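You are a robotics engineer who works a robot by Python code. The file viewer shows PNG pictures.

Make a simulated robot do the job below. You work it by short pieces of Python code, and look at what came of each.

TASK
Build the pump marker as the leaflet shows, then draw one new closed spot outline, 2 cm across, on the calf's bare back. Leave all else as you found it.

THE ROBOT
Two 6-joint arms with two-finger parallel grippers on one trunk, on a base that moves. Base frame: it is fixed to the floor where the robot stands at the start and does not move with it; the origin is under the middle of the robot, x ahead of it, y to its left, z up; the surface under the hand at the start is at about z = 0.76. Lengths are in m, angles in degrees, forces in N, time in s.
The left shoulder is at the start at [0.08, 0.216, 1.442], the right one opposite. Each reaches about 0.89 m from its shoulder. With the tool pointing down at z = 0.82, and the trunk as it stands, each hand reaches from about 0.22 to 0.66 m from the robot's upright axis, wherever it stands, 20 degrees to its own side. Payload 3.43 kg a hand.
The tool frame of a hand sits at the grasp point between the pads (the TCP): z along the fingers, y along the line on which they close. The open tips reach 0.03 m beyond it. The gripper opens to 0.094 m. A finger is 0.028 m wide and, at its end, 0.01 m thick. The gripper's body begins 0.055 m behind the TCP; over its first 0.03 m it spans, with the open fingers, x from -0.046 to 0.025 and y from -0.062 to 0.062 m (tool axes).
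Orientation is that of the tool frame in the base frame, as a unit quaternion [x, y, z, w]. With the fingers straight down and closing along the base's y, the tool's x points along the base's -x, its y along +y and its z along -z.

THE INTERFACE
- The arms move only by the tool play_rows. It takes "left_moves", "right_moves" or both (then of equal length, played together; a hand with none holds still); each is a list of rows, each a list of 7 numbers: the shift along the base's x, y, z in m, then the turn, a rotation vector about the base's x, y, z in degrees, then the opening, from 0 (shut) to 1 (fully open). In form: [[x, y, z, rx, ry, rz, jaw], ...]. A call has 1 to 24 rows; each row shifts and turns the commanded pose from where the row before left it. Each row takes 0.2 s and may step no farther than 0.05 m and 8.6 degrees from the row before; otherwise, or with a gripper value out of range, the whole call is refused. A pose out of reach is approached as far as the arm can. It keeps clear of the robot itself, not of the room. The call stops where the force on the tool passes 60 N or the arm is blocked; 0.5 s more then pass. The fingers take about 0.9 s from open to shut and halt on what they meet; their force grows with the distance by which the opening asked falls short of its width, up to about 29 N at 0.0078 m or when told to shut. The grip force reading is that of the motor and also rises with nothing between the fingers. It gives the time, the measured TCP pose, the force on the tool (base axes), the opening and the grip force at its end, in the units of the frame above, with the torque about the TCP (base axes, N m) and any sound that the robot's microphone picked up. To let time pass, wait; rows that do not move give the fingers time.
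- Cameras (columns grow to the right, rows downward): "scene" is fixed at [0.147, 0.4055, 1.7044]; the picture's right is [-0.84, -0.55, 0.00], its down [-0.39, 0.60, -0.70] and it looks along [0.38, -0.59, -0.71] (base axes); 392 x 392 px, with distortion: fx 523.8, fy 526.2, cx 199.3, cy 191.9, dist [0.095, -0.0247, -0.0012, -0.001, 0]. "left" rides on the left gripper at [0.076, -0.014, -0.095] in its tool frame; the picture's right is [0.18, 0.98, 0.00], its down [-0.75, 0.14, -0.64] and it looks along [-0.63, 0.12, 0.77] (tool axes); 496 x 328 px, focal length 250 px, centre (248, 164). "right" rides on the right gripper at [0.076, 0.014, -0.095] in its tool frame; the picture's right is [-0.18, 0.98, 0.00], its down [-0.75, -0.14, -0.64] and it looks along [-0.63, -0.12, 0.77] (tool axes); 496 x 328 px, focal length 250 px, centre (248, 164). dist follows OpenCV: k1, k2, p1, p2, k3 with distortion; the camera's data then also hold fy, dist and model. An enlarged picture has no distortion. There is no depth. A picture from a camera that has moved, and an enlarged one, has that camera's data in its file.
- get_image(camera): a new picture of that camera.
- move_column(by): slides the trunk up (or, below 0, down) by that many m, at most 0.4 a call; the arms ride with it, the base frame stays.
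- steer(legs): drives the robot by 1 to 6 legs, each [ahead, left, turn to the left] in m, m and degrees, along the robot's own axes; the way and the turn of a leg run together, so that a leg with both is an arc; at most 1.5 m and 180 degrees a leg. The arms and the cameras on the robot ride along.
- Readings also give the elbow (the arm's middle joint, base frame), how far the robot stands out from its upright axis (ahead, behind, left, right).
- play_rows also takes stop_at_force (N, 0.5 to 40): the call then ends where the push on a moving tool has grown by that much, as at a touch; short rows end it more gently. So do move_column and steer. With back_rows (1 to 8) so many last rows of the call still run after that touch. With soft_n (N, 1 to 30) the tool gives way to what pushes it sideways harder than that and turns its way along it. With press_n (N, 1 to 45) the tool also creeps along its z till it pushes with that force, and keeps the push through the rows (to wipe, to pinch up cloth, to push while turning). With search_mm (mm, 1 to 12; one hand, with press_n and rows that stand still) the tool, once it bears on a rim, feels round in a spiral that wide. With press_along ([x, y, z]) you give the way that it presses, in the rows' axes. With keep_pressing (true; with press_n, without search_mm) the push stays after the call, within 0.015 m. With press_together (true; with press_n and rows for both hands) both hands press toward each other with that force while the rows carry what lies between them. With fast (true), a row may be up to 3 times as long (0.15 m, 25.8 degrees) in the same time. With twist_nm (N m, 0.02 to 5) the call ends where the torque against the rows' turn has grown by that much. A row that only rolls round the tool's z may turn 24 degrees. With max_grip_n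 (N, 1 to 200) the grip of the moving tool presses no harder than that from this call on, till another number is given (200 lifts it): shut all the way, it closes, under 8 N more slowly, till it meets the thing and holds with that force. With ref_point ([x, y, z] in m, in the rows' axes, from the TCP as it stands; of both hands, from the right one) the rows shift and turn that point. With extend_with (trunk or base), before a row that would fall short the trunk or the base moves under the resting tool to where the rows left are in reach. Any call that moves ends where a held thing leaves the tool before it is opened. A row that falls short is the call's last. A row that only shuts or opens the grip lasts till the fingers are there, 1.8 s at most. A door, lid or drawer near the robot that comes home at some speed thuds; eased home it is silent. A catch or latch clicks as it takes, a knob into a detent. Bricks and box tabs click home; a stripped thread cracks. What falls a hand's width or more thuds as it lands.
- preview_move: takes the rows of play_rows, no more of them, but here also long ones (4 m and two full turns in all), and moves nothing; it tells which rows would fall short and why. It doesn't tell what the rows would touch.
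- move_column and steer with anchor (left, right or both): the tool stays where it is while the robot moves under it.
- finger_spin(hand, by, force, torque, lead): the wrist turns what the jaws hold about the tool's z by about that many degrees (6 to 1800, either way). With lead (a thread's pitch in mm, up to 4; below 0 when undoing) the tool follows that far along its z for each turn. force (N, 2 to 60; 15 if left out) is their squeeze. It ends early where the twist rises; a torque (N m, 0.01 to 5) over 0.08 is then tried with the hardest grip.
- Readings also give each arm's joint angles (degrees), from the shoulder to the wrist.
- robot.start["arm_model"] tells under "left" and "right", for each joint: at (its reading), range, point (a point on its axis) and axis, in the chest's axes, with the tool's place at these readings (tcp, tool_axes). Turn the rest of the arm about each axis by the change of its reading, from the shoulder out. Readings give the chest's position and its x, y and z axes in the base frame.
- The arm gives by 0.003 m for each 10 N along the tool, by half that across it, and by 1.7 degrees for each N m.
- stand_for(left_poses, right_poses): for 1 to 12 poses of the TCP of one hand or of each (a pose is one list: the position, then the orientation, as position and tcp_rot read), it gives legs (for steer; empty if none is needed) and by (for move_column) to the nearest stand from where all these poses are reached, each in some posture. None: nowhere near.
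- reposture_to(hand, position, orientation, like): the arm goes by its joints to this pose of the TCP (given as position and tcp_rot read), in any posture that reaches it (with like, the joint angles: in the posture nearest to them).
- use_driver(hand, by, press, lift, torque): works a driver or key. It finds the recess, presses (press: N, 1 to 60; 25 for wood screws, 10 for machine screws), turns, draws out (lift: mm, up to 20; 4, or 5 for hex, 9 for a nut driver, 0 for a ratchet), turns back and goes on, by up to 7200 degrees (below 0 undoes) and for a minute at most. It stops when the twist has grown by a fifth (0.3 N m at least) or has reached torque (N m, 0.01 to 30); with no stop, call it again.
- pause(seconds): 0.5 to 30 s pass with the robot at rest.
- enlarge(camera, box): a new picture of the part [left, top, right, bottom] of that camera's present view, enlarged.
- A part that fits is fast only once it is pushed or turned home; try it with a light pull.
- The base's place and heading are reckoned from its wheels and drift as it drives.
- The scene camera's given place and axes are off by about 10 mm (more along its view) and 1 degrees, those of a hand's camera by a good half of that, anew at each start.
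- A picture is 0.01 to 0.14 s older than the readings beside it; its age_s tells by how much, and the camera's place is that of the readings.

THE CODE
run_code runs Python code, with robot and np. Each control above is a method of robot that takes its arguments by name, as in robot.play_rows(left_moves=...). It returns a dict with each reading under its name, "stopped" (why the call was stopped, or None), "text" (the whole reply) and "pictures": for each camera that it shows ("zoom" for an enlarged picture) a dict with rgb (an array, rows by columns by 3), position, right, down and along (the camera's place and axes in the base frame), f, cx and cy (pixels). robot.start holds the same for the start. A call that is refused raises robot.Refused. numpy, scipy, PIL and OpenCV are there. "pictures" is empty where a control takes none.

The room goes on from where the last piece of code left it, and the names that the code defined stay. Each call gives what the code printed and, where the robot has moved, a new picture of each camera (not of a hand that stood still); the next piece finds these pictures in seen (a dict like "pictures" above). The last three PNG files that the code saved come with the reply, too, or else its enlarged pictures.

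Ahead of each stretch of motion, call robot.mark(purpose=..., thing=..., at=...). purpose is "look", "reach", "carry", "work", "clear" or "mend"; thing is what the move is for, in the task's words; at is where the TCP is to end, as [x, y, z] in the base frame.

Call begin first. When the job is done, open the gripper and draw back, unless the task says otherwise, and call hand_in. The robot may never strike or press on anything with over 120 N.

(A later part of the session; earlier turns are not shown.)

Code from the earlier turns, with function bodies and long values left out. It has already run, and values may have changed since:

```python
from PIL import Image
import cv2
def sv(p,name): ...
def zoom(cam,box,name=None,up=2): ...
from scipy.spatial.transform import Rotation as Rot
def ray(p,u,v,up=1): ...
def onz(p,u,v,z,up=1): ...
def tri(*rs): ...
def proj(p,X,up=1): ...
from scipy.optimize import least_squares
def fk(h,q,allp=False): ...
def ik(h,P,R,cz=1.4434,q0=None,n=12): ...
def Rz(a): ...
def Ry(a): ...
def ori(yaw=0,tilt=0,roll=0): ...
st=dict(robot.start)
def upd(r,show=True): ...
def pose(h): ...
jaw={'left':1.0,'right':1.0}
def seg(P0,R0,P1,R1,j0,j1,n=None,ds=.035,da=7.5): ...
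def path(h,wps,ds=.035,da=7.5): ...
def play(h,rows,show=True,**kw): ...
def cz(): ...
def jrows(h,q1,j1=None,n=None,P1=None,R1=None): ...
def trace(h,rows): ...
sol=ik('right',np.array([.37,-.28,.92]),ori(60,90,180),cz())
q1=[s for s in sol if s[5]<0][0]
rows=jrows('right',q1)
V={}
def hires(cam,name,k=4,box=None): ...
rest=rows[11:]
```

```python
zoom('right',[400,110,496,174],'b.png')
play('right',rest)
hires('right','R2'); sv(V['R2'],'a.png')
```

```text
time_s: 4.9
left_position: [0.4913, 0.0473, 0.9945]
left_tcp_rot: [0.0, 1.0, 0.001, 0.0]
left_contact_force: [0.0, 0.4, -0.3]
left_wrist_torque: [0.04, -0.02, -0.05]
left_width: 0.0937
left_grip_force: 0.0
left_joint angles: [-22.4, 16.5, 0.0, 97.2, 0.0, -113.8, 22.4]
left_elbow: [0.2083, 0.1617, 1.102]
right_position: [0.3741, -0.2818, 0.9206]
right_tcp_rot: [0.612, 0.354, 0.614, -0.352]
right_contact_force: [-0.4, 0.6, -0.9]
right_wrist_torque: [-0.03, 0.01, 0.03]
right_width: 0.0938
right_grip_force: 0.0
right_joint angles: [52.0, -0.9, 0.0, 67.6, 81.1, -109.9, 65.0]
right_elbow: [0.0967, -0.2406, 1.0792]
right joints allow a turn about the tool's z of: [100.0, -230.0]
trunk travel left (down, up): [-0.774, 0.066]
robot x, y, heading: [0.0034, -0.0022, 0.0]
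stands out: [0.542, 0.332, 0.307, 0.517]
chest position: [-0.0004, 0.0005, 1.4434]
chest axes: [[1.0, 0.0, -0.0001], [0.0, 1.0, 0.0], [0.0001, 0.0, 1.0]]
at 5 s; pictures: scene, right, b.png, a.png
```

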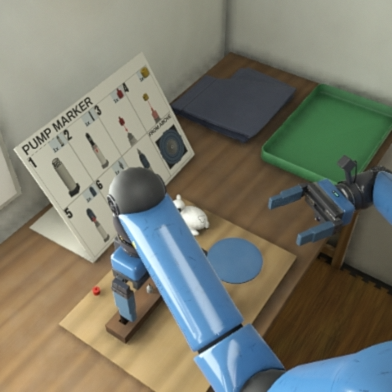

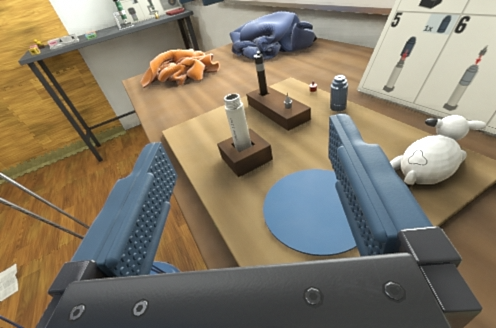

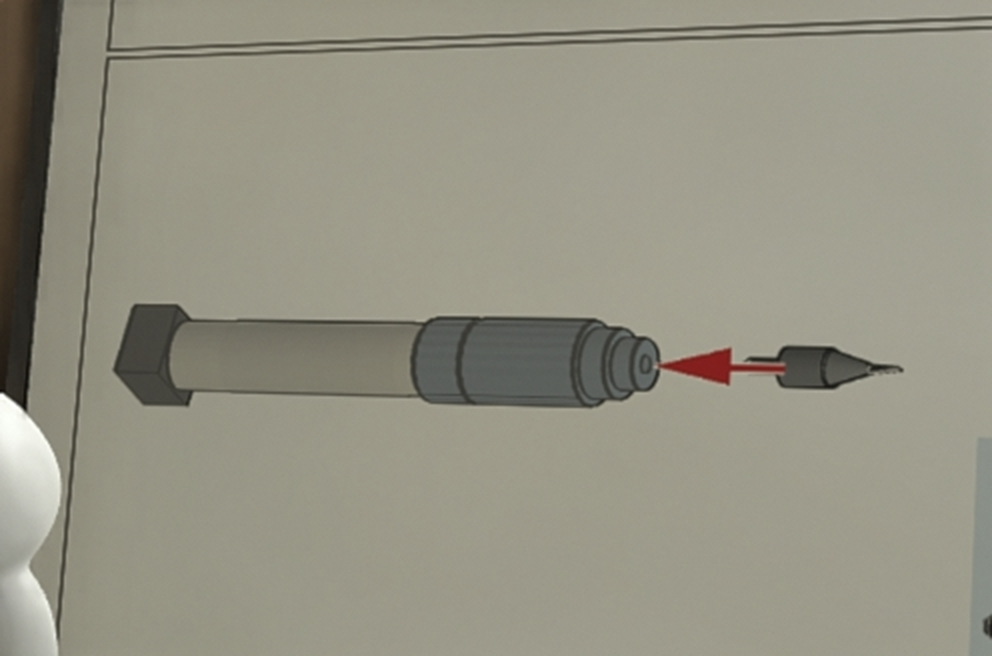

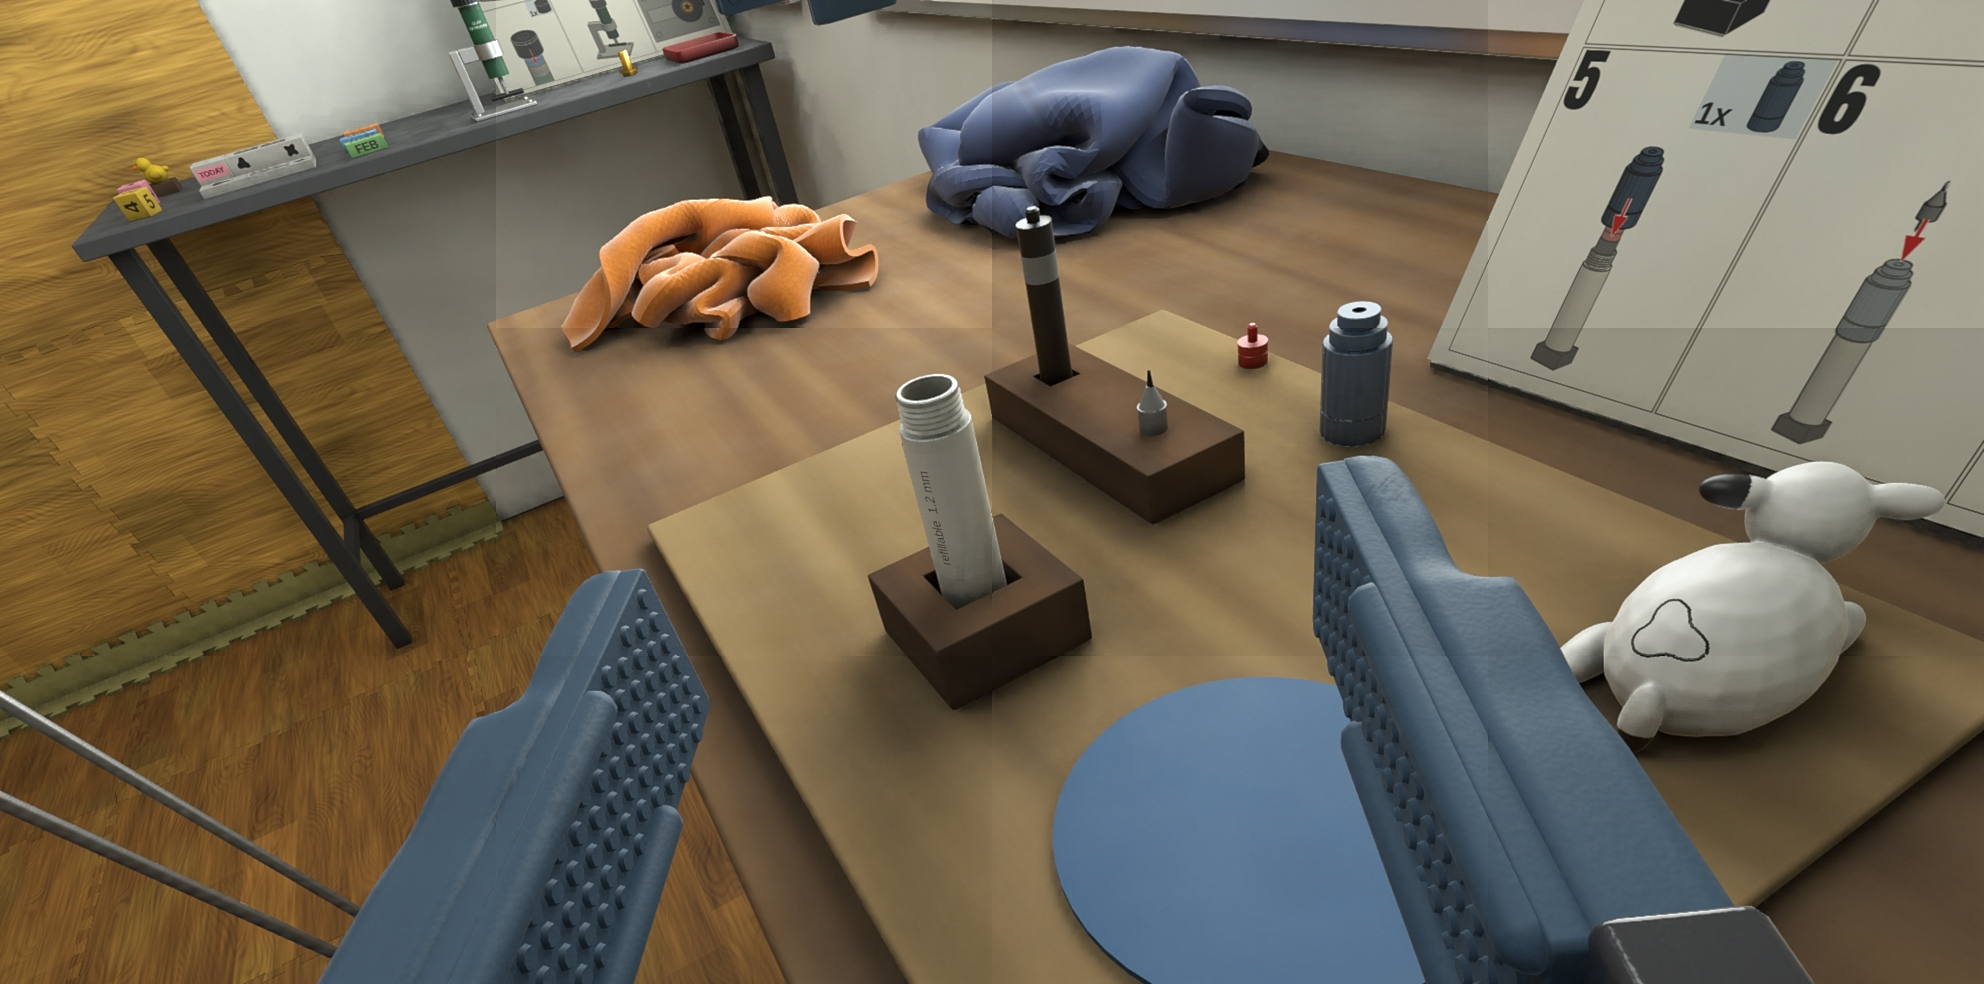

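```python
sv(V['L0'],'a.png'); sv(V['R0'],'b.png')
hires('scene','S2',k=5,box=[40,156,354,392]); sv(V['S2'],'c.png')
```

```text
at 5 s; pictures: a.png, b.png, c.png
```

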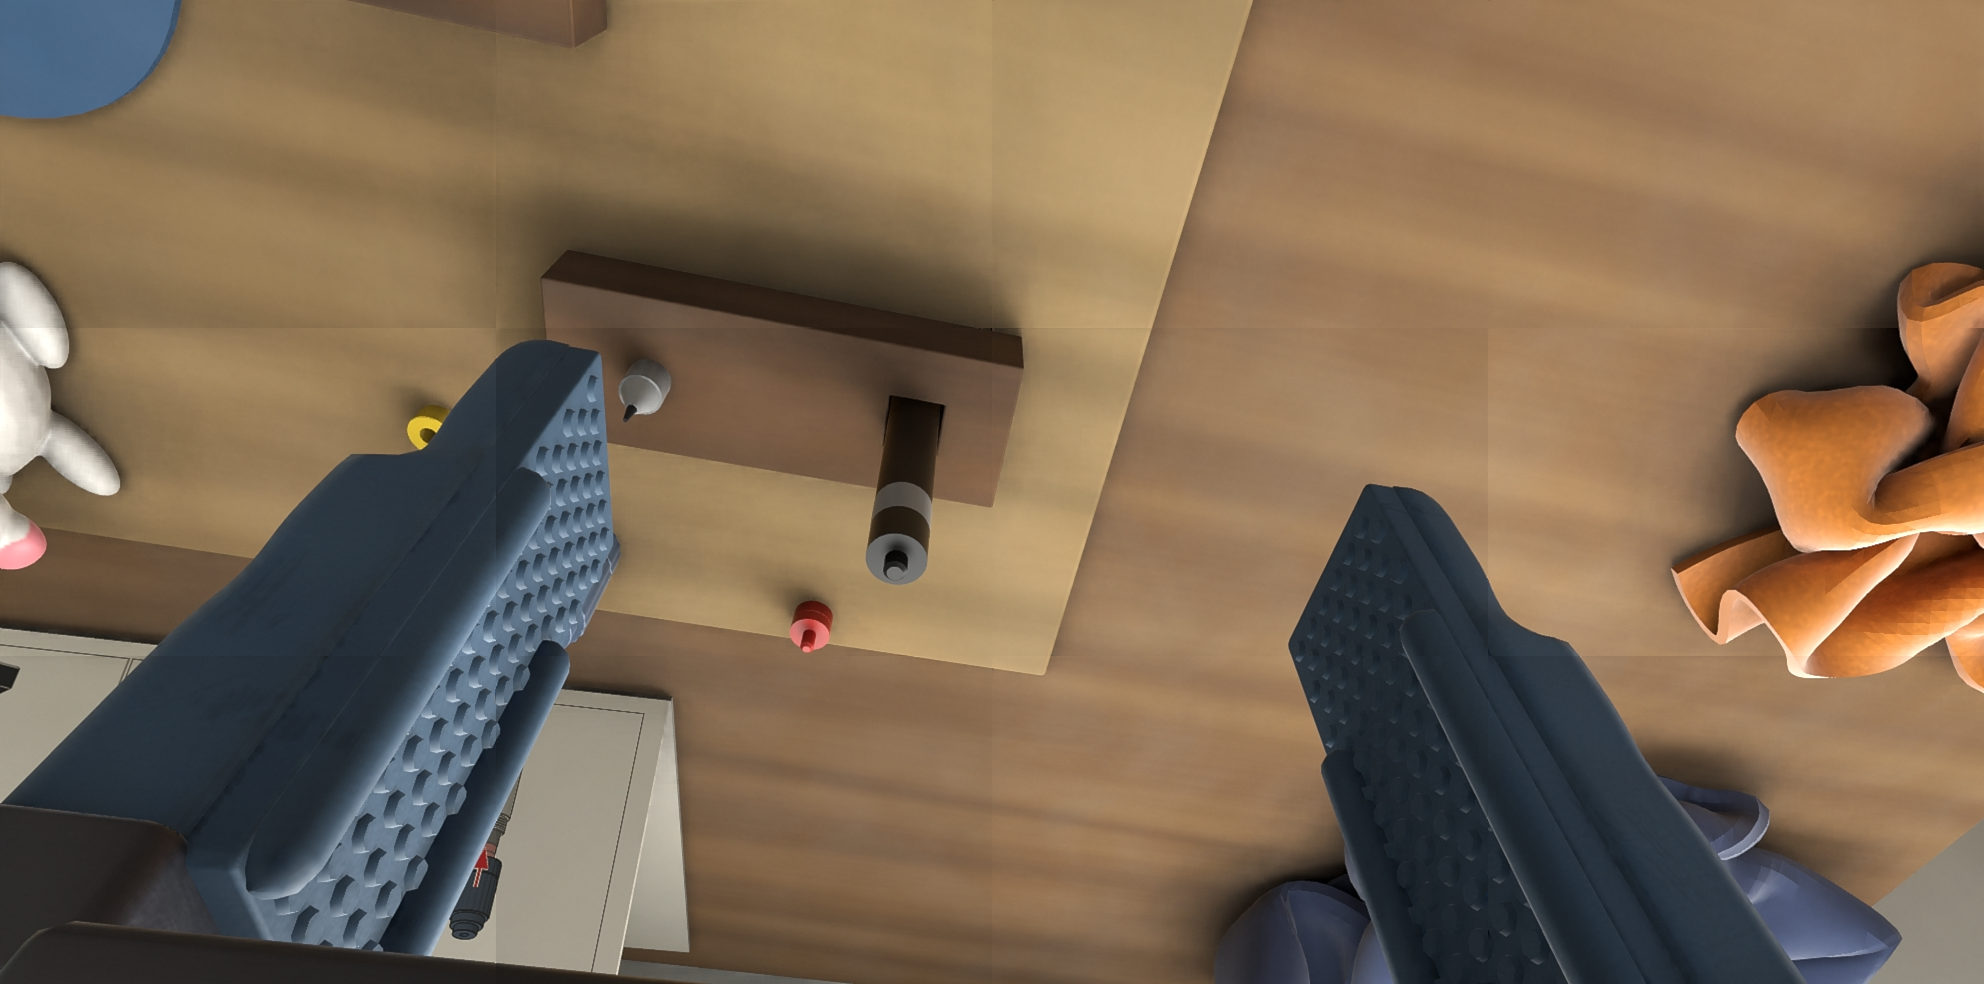

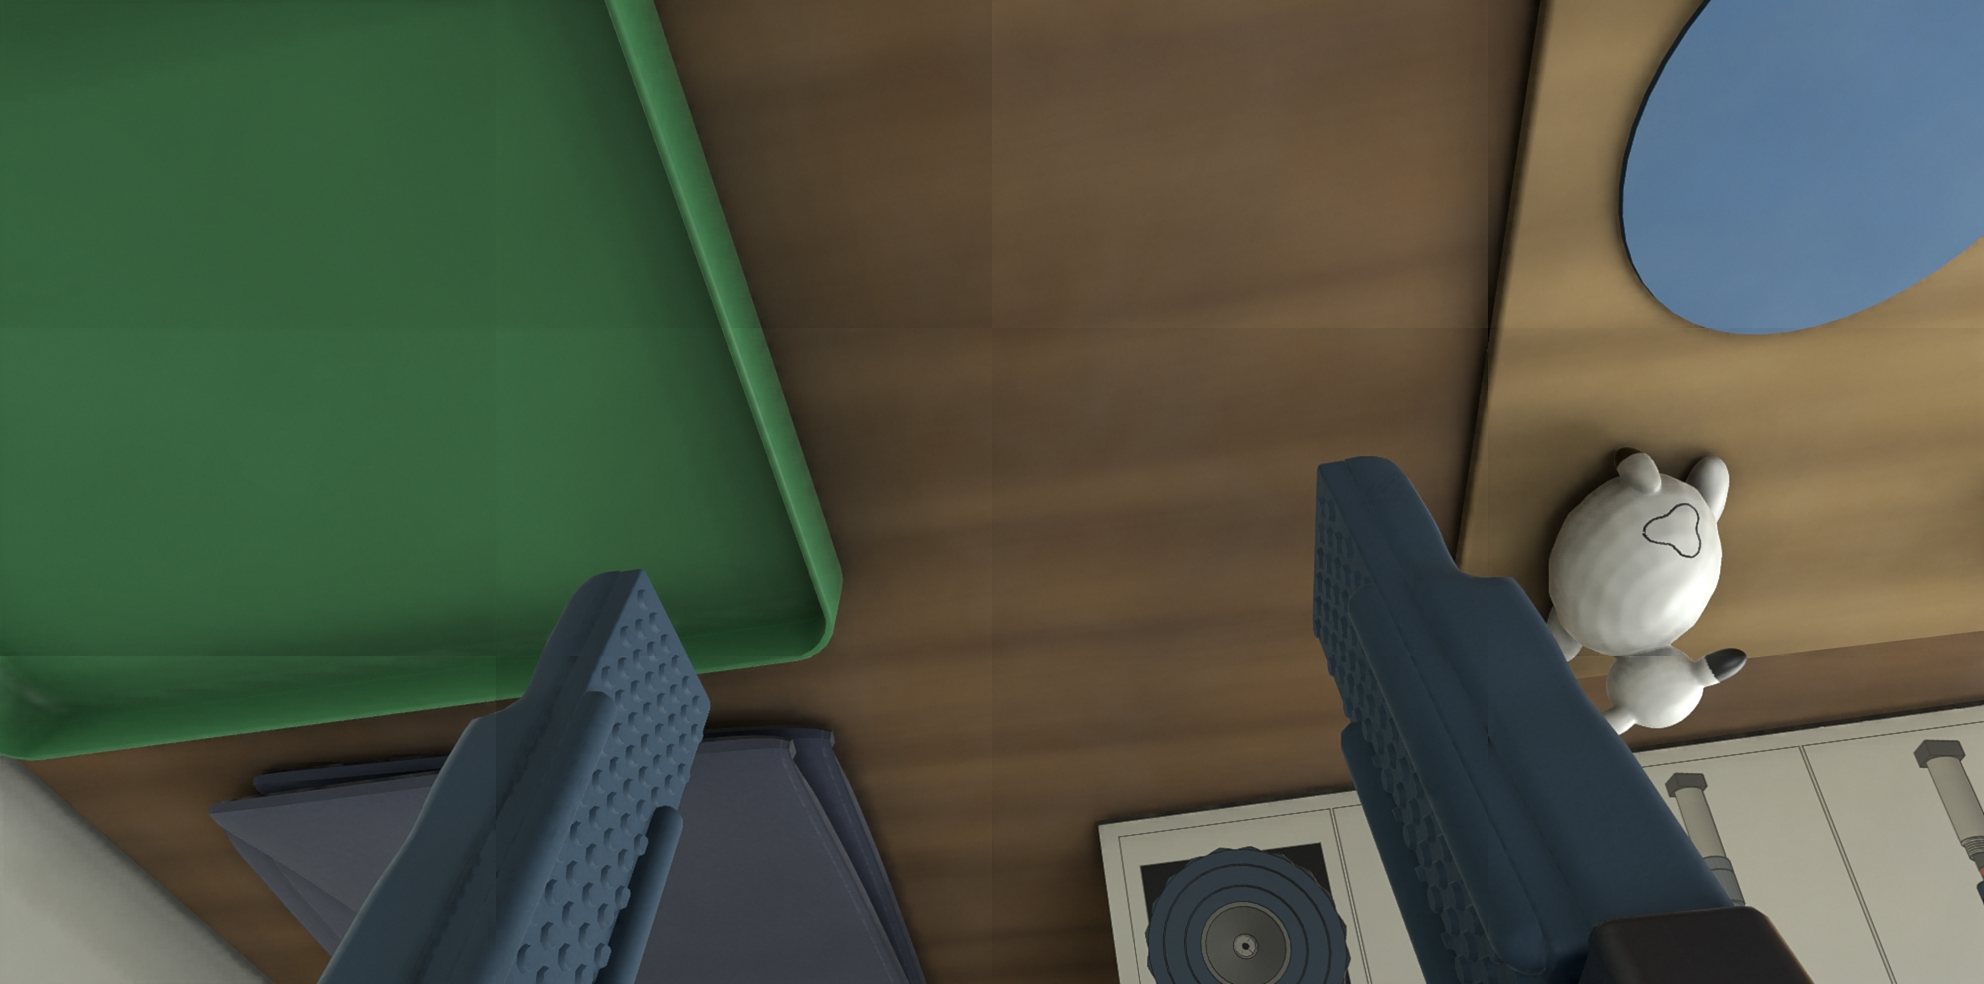

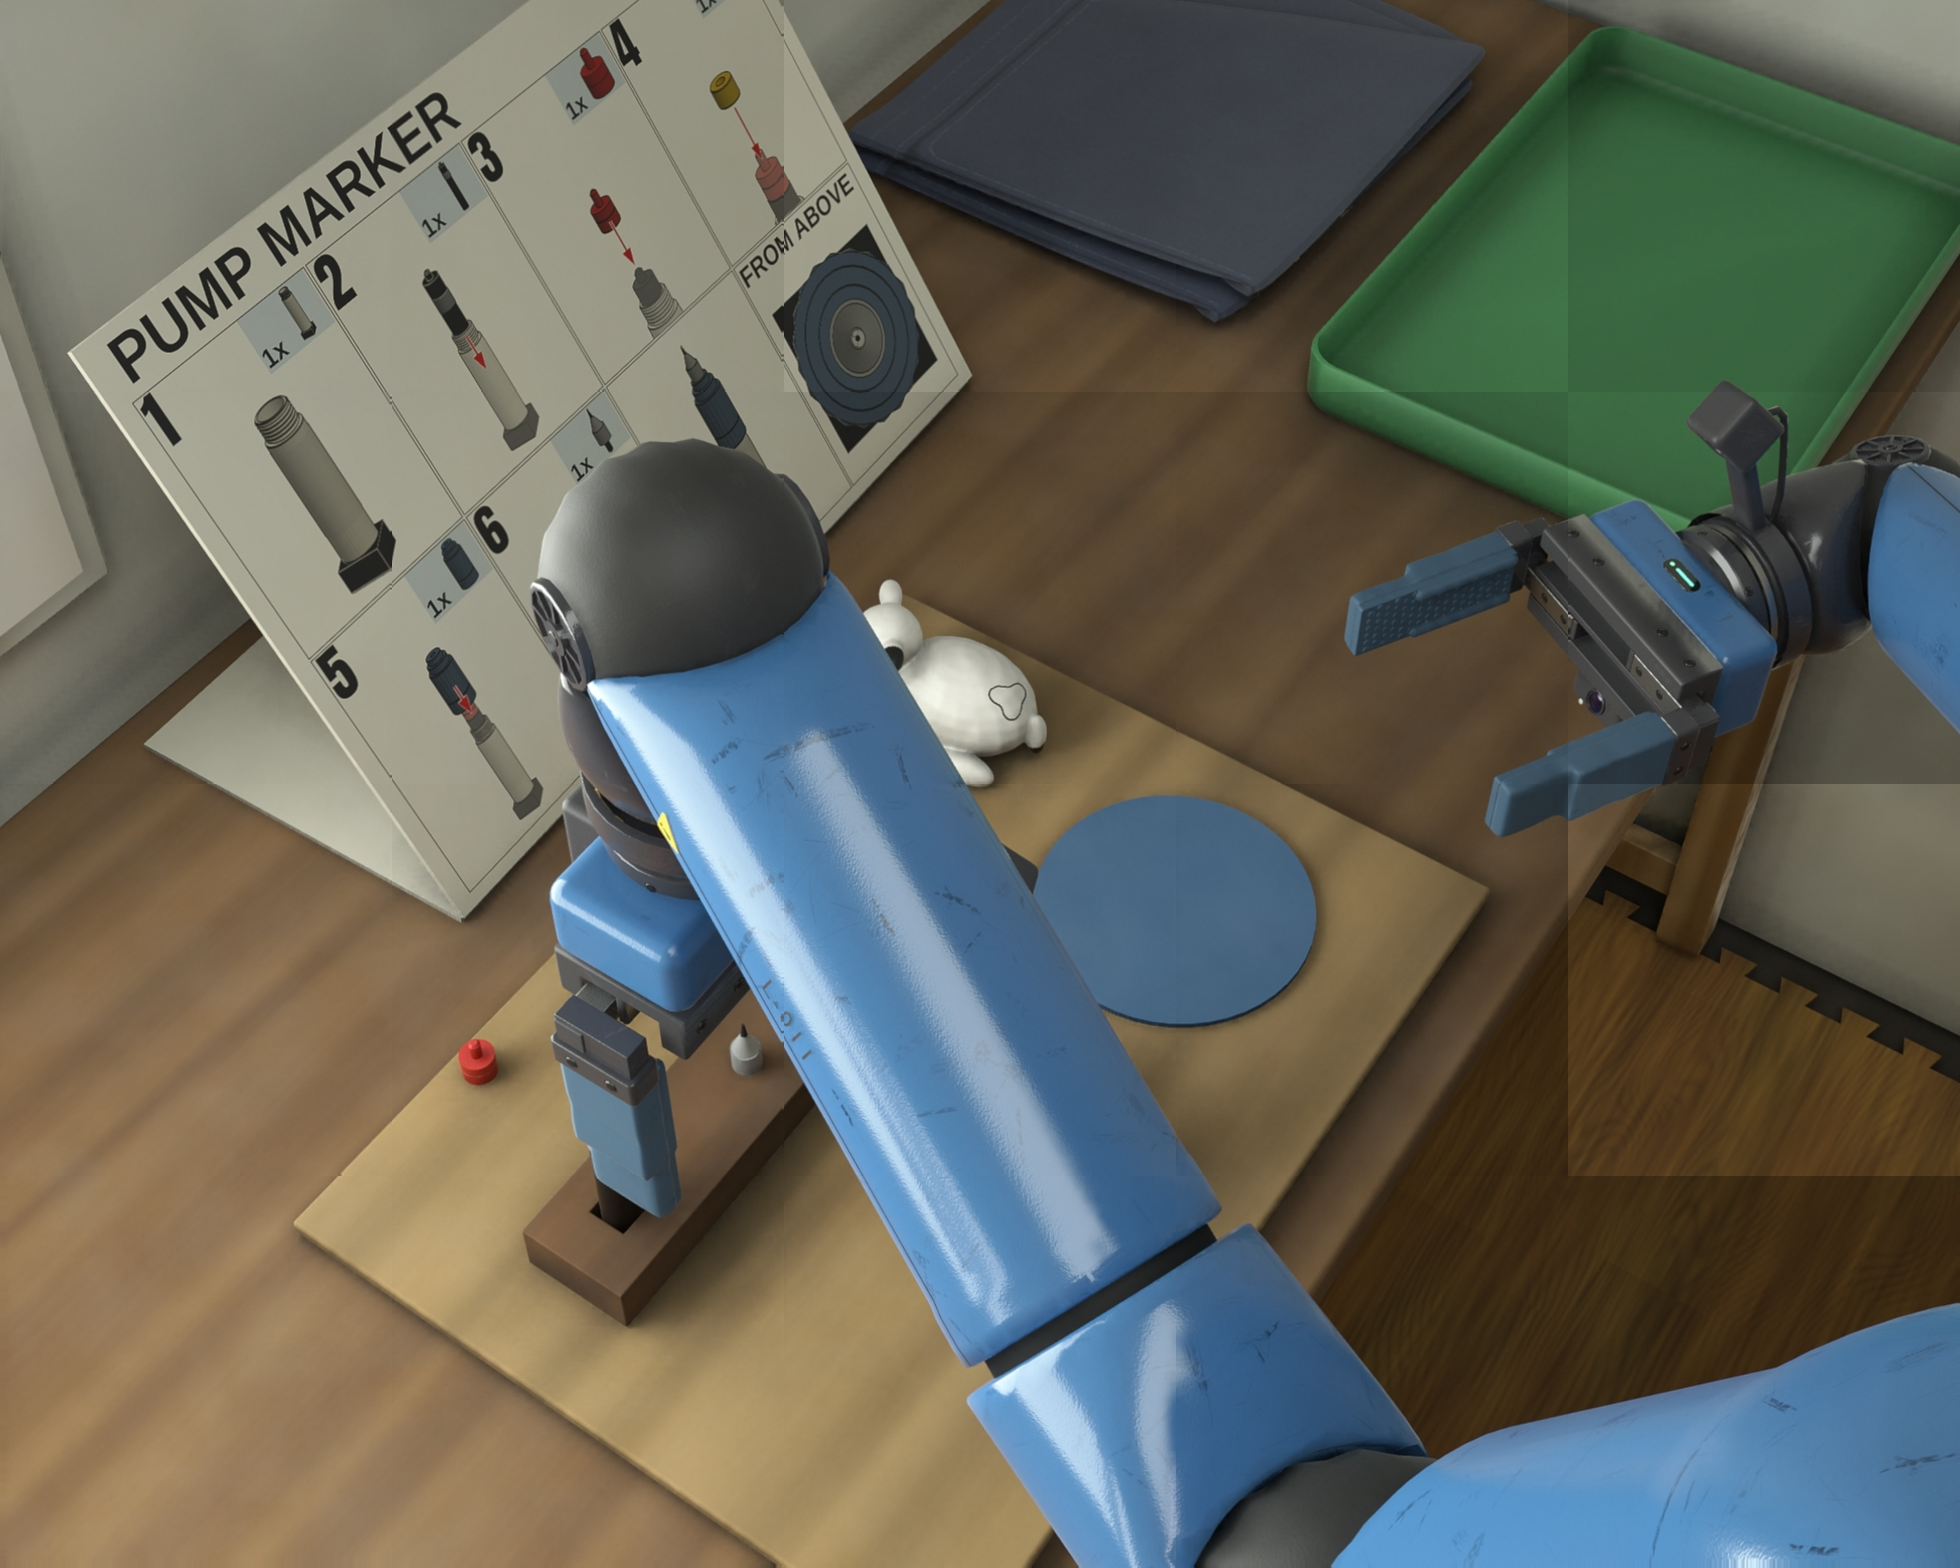

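```python
OBS={
'L0':dict(At=(541,278),Ab=(568,250),Bt=(1024,368),Bb=(1022,337),Ct=(992,507),Et=(575,47),Eb=(607,28),nib=(625,420),red=(807,648),cart=(896,572),mFL=(1045,675),lfL=(644,713),yel=(426,433)),
'R2':dict(At=(1148,477),Ab=(1153,523),Bt=(985,377),Bb=(993,418),Dt=(1245,431),Db=(1245,480),Ht=(1083,581),Et=(1002,514),Hb=(1091,637),nib=(1149,370),red=(1252,324),cart=(1033,209),mFL=(1162,310),lfL=(1449,351),slv=(1359,310),d56=(1657,412)),
'R1':dict(Hb=(1165,80),Ht=(1218,28),Ab=(1326,53),Db=(1424,121),Dt=(1478,87),At=(1381,12),slv=(1675,126),yel=(1459,246),mNR=(609,553),lfL=(1658,239),d56=(1639,461),d67=(1619,702)),
'R0':dict(d67=(1801,746),d78=(1333,809),lfR=(1119,836)),
'S2':dict(mNR=(1489,888),mFL=(293,1223),Bt=(622,1297),Bb=(627,1326),Ct=(523,1236),nib=(743,1024),red=(475,1043),lfL=(471,892),d78=(853,485),lfR=(953,373))}
# finger tip inner corners: (view, hand, sx, sy, width, uv)
FOB=[('L0','L',1,-1,.0937,(600,352)),('L0','L',-1,-1,.0937,(614,540)),('L0','L',1,1,.0937,(1368,485)),('L0','L',-1,1,.0937,(1289,645)),
('R0','R',1,-1,.0938,(642,570)),('R0','R',-1,-1,.0938,(710,703)),('R0','R',1,1,.0938,(1318,465)),('R0','R',-1,1,.0938,(1314,630))]
CAL={'left':np.zeros(6),'right':np.zeros(6),'scene':np.zeros(6)}
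def cam(v,c=None,e=None):
    p=V[v] if isinstance(v,str) else v
    c=CAL[p['cam']] if c is None else c
    if e is not None: c=c+e
    A=np.array([p['right'],p['down'],p['along']]).T
    u,_,vt=np.linalg.svd(A); A=u@vt
    return np.array(p['position'])+A@c[:3],A@Rot.from_rotvec(c[3:]).as_matrix(),p
def pj(cm,X):
    o,A,p=cm; d=(np.array(X)-o)@A
    return np.stack([p['cx']+p['f']*d[...,0]/d[...,2],p['cy']+p['f']*d[...,1]/d[...,2]],-1)
def ry(v,u,w):
    o,A,p=cam(v); d=A@np.array([(u-p['cx'])/p['f'],(w-p['cy'])/p['f'],1]); return o,d/np.linalg.norm(d)
def oz(v,u,w,z):
    o,d=ry(v,u,w); return o+d*(z-o[2])/d[2]
LEVEL=[['Ab','Bb','Db','Eb','Hb','mFL','mNR'],['At','Bt','Ct','Dt'],['Et','Ht']]
def BA(show=True):
    global PT,FP,EV
    names=sorted({n for o in OBS.values() for n in o if sum(n in q for q in OBS.values())>1}); views=sorted(set(OBS)|{f[0] for f in FOB}); cs=list(CAL)
    X0=np.array([tri(*[ry(v,*o[n]) for v,o in OBS.items() if n in o])[0] for n in names])
    x0=np.r_[np.concatenate([CAL[c] for c in cs]),.011,0,.03,np.zeros(6*len(views)),X0.ravel()]
    def un(x): return {c:x[6*i:6*i+6] for i,c in enumerate(cs)},x[18:21],{v:x[21+6*i:27+6*i] for i,v in enumerate(views)},dict(zip(names,x[21+6*len(views):].reshape(-1,3)))
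    def f(x,rep=False):
        C,F,E,P=un(x); r=[]; cm={v:cam(v,C[V[v]['cam']],E[v]) for v in views}
        for v,o in OBS.items():
            for n,uv in o.items():
                if n in P:
                    e=pj(cm[v],P[n])-uv; r+=list(e/1.5)
                    if rep and np.abs(e).max()>2.5: print('res',v,n,e.round(1))
        for v,h,sx,sy,w,uv in FOB:
            p,R=V[v][h]; e=pj(cam(v,C[V[v]['cam']]) if v[0]==h else cm[v],p+R@[sx*F[0],sy*(w/2+F[1]),F[2]])-uv; r+=list(e/2)
            if rep and np.abs(e).max()>2.5: print('fres',v,h,sx,sy,e.round(1))
        for c in cs: r+=list(C[c]/np.repeat([.01,.017] if c=='scene' else [.004,.008],3))
        for v in views: r+=list(E[v]/np.repeat([.0003,.001],3))
        r+=[(F[0]-.011)/.003,F[1]/.001,(F[2]-.03)/.001]
        for L in LEVEL:
            z=np.array([P[n][2] for n in L if n in P]); r+=list((z-z.mean())/.0004)
        return np.array(r)
    s=least_squares(f,x0,x_scale=.001,loss='soft_l1'); C,FP,EV,PT=un(s.x); CAL.update(C)
    if show:
        f(s.x,True); sd=np.sqrt(np.diag(np.linalg.inv(s.jac.T@s.jac)))
        for i,c in enumerate(cs): print(c,C[c][:3]*1e3,np.degrees(C[c][3:]),'sd',(sd[6*i:6*i+3]*1e3).round(1))
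        print('finger',FP,'cost',s.cost)
        for n in names: print(n,PT[n])
BA()
```

```text
res R1 d67 [ 3.1 -0.9]
res R0 d67 [  -1.8 -114.1]
res S2 Ct [-0.2 -3.2]
fres L0 L 1 -1 [ 1.6 -2.6]
fres R0 R 1 1 [1.1 8. ]
left [ 2.5949 -4.727  17.0901] [-0.268   0.0509 -0.337 ] sd [0.8 1.5 1.8]
right [  4.3462 -17.4873   0.7753] [-0.513  -0.6706 -0.8497] sd [0.8 1.4 1.9]
scene [-6.5285 -4.1743 11.4284] [-0.5631 -0.1639 -0.7538] sd [6.5 6.3 5.7]
finger [0.0137 0.0017 0.0359] cost 124.70505811655157
Ab [ 0.5421 -0.0694  0.7709]
At [ 0.5421 -0.0694  0.794 ]
Bb [0.5423 0.0674 0.7709]
Bt [0.542  0.0675 0.7939]
Ct [0.5905 0.0676 0.7938]
Db [ 0.5908 -0.0694  0.7708]
Dt [ 0.5905 -0.0699  0.7939]
Et [ 0.4823 -0.0548  0.7973]
Hb [ 0.4826 -0.1131  0.7708]
Ht [ 0.482  -0.1135  0.7973]
cart [0.5661 0.0387 0.8719]
d56 [ 0.7399 -0.148   0.7698]
d67 [ 0.5253 -0.3014  0.9077]
d78 [ 0.745  -0.3575  0.7627]
lfL [ 0.7278 -0.0528  0.7734]
lfR [ 0.7537 -0.459   0.7588]
mFL [0.6782 0.1061 0.7708]
mNR [ 0.3641 -0.3044  0.7708]
nib [ 0.566  -0.0403  0.8215]
red [0.6639 0.0124 0.7919]
slv [ 0.642  -0.0782  0.83  ]
yel [ 0.6069 -0.116   0.7803]
at 5 s; pictures: none, as the robot has not moved
```

```python
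OBS['R0']=dict(d56=(1801,746),d78=(1333,809),lfR=(1119,836))
import inspect
from PIL import ImageDraw
def crops(items,name,half=40,s=5,cols=4,gain=None):
    rowsn=(len(items)+cols-1)//cols; W=2*half*s; out=Image.new('RGB',(W*min(cols,len(items)),W*rowsn))
    for i,(v,uv,*lab) in enumerate(items):
        u0,v0=int(round(uv[0]))-half,int(round(uv[1]))-half
        im=Image.fromarray(V[v]['rgb']).crop((u0,v0,u0+2*half,v0+2*half)).resize((W,W),Image.BICUBIC)
        if gain: im=im.point(lambda x:255*(x/255)**gain)
        d=ImageDraw.Draw(im); x,y=(uv[0]-u0)*s,(uv[1]-v0)*s
        for a,b in ((-14,-4),(4,14)): d.line((x+a,y,x+b,y),fill=(0,255,0)); d.line((x,y+a,x,y+b),fill=(0,255,0))
        d.text((3,3),f"{v} {lab[0] if lab else ''} ({uv[0]:.1f},{uv[1]:.1f})",fill=(255,255,0)); d.rectangle((0,0,W-1,W-1),outline=(0,0,0))
        out.paste(im,(W*(i%cols),W*(i//cols)))
    out.save(name)
crops([(f[0],f[5],str(f[2:4])) for f in FOB],'a.png',gain=.7)
BA()
```

```text
res S2 Ct [-0.2 -3.1]
fres R0 R -1 1 [-0.3 -6.1]
left [ 2.4509 -0.788  15.5706] [-0.0164  0.0628 -0.0554] sd [0.8 0.9 1.4]
right [  3.1289 -12.5249  -0.591 ] [-0.1808 -0.2987 -0.3296] sd [0.5 0.8 1.5]
scene [-9.308  -7.3041 -2.6422] [-0.5834  0.0072 -0.5178] sd [6.3 6.3 4.2]
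finger [0.0134 0.0006 0.0299] cost 18.3049543123622
Ab [ 0.5441 -0.0706  0.7682]
At [ 0.5443 -0.0707  0.7915]
Bb [0.5454 0.0686 0.7681]
Bt [0.5453 0.0686 0.7913]
Ct [0.5943 0.0686 0.7913]
Db [ 0.5932 -0.071   0.768 ]
Dt [ 0.593  -0.0717  0.7914]
Et [ 0.4836 -0.0558  0.7951]
Hb [ 0.4834 -0.1145  0.768 ]
Ht [ 0.4826 -0.1153  0.7951]
cart [0.5703 0.039  0.8701]
d56 [ 0.7361 -0.1557  0.7705]
d78 [ 0.7428 -0.3557  0.7705]
lfL [ 0.7333 -0.0546  0.7698]
lfR [ 0.7498 -0.4563  0.7673]
mFL [0.6838 0.1072 0.7679]
mNR [ 0.3621 -0.308   0.768 ]
nib [ 0.569  -0.0413  0.8191]
red [0.669  0.0119 0.7888]
slv [ 0.6475 -0.0785  0.8263]
yel [ 0.6098 -0.1183  0.7772]
at 5 s; pictures: a.png
```

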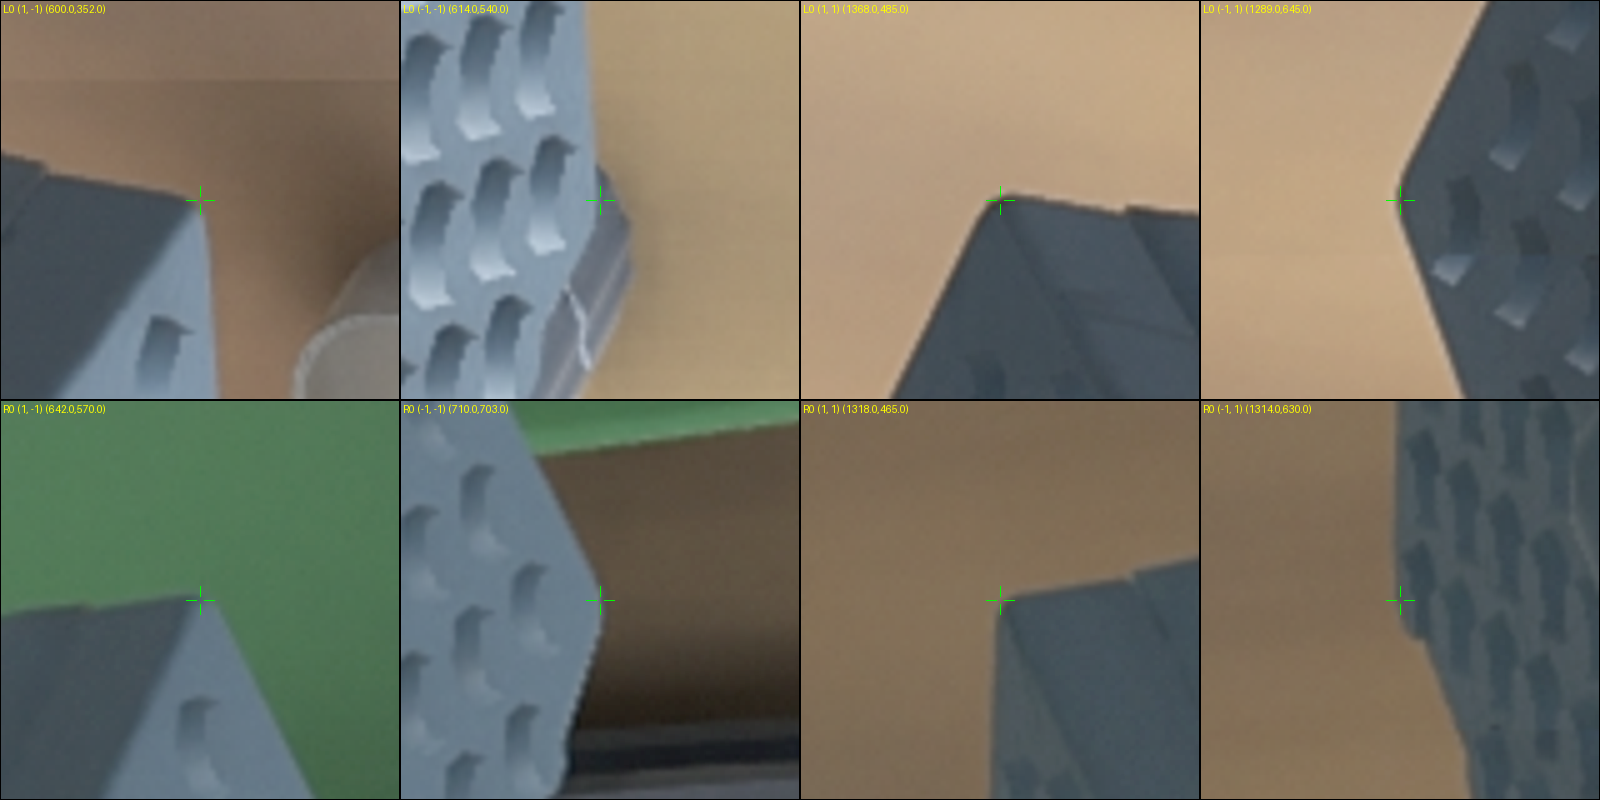

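```python
FOB[-1]=('R0','R',-1,1,.0938,(1313,623))
PRI={'scene':np.repeat([.012,.017],3),'left':np.repeat([.01,.008],3),'right':np.repeat([.01,.008],3)}
def BA(show=True,pts=True):
    global PT,FP,EV
    names=sorted({n for o in OBS.values() for n in o if sum(n in q for q in OBS.values())>1}); views=sorted(set(OBS)|{f[0] for f in FOB}); cs=list(CAL)
    X0=np.array([tri(*[ry(v,*o[n]) for v,o in OBS.items() if n in o])[0] for n in names])
    x0=np.r_[np.concatenate([CAL[c] for c in cs]),.0135,0,.03,np.zeros(6*len(views)),X0.ravel()]
    def un(x): return {c:x[6*i:6*i+6] for i,c in enumerate(cs)},x[18:21],{v:x[21+6*i:27+6*i] for i,v in enumerate(views)},dict(zip(names,x[21+6*len(views):].reshape(-1,3)))
    def f(x,rep=False):
        C,F,E,P=un(x); r=[]; cm={v:cam(v,C[V[v]['cam']],E[v]) for v in views}
        for v,o in OBS.items():
            for n,uv in o.items():
                if n in P:
                    e=pj(cm[v],P[n])-uv; r+=list(e/1.5)
                    if rep and np.abs(e).max()>2.5: print('res',v,n,e.round(1))
        for v,h,sx,sy,w,uv in FOB:
            p,R=V[v][h]; e=pj(cam(v,C[V[v]['cam']]) if v[0]==h else cm[v],p+R@[sx*F[0],sy*(w/2+F[1]),F[2]])-uv; r+=list(e/2)
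            if rep and np.abs(e).max()>2.5: print('fres',v,h,sx,sy,e.round(1))
        for c in cs: r+=list(C[c]/PRI[c])
        for v in views: r+=list(E[v]/np.repeat([.0003,.001],3))
        r+=[(F[0]-.0137)/.001,F[1]/.001,(F[2]-.03)/.001]
        for L in LEVEL:
            z=np.array([P[n][2] for n in L if n in P]); r+=list((z-z.mean())/.0004)
        return np.array(r)
    s=least_squares(f,x0,x_scale=.001,loss='soft_l1'); C,FP,EV,PT=un(s.x); CAL.update(C)
    if show:
        f(s.x,True); sd=np.sqrt(np.diag(np.linalg.inv(s.jac.T@s.jac)))
        for i,c in enumerate(cs): print(c,C[c][:3]*1e3,np.degrees(C[c][3:]),'sd',(sd[6*i:6*i+3]*1e3).round(1))
        print('finger',FP,'cost',s.cost)
        if pts:
            for n in names: print(n,PT[n])
BA()
hires('right','R2b',k=6,box=[206,45,370,154]); 
def show(v,name,box=None,s=2,circ=(),pts=(),gain=None):
    im=Image.fromarray(V[v]['rgb']); box=[0,0,im.width,im.height] if box is None else [int(b) for b in box]
    im=im.crop(box); im=im.resize((int(im.width*s),int(im.height*s)),Image.BICUBIC)
    if gain: im=im.point(lambda x:255*(x/255)**gain)
    d=ImageDraw.Draw(im); cm=cam(v,e=EV.get(v))
    for c,r,*R in circ:
        t=np.linspace(0,2*np.pi,37)[:-1]; X=np.c_[r*np.cos(t),r*np.sin(t),0*t]; X=np.array(c)+(X@R[0].T if R else X)
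        for u,w in (pj(cm,X)-box[:2])*s: d.ellipse((u-.8,w-.8,u+.8,w+.8),fill=(0,255,0))
    for X in pts:
        u,w=(pj(cm,X)-box[:2])*s; d.line((u-5,w,u+5,w),fill=(255,0,255)); d.line((u,w-5,u,w+5),fill=(255,0,255))
    im.save(name)
show('R2b','a.png',s=2)
for n,uv in dict(F=(868,577),G=(938,652),H=(1083,581),E=(1002,514)).items(): print(n,oz('R2',*uv,PT['Ht'][2]))
for z in (.85,.86,.87): print(oz('R2',927,388,z))
```

```text
res S2 Ct [-0.2 -3.1]
left [ 2.534  -0.977  15.9425] [-0.0413  0.0295 -0.0607] sd [0.8 0.9 1.5]
right [  3.15   -12.4808  -0.3267] [-0.1616 -0.2967 -0.2886] sd [0.5 0.7 1.6]
scene [-9.964  -7.4018 -2.2134] [-0.591   0.0375 -0.5119] sd [6.5 6.5 4.3]
finger [0.0134 0.0006 0.0301] cost 11.039371552045681
Ab [ 0.5442 -0.0706  0.7681]
At [ 0.5444 -0.0707  0.7914]
Bb [0.5455 0.0685 0.768 ]
Bt [0.5454 0.0685 0.7913]
Ct [0.5945 0.0685 0.7912]
Db [ 0.5933 -0.071   0.768 ]
Dt [ 0.5931 -0.0717  0.7913]
Et [ 0.4838 -0.0557  0.795 ]
Hb [ 0.4835 -0.1145  0.768 ]
Ht [ 0.4828 -0.1153  0.795 ]
cart [0.5704 0.039  0.87  ]
d56 [ 0.737  -0.1553  0.7699]
d78 [ 0.7428 -0.3558  0.7704]
lfL [ 0.7333 -0.0547  0.7697]
lfR [ 0.7497 -0.4564  0.7671]
mFL [0.6839 0.1071 0.7679]
mNR [ 0.3622 -0.3079  0.7679]
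nib [ 0.5691 -0.0413  0.819 ]
red [0.6691 0.0118 0.7888]
slv [ 0.6479 -0.0783  0.826 ]
yel [ 0.6099 -0.1184  0.7771]
F [ 0.4238 -0.0558  0.795 ]
G [ 0.424  -0.1145  0.795 ]
H [ 0.4823 -0.1156  0.795 ]
E [ 0.4836 -0.0559  0.795 ]
[ 0.4704 -0.0423  0.85  ]
[ 0.4622 -0.0634  0.86  ]
[ 0.4541 -0.0845  0.87  ]
at 5 s; pictures: a.png
```

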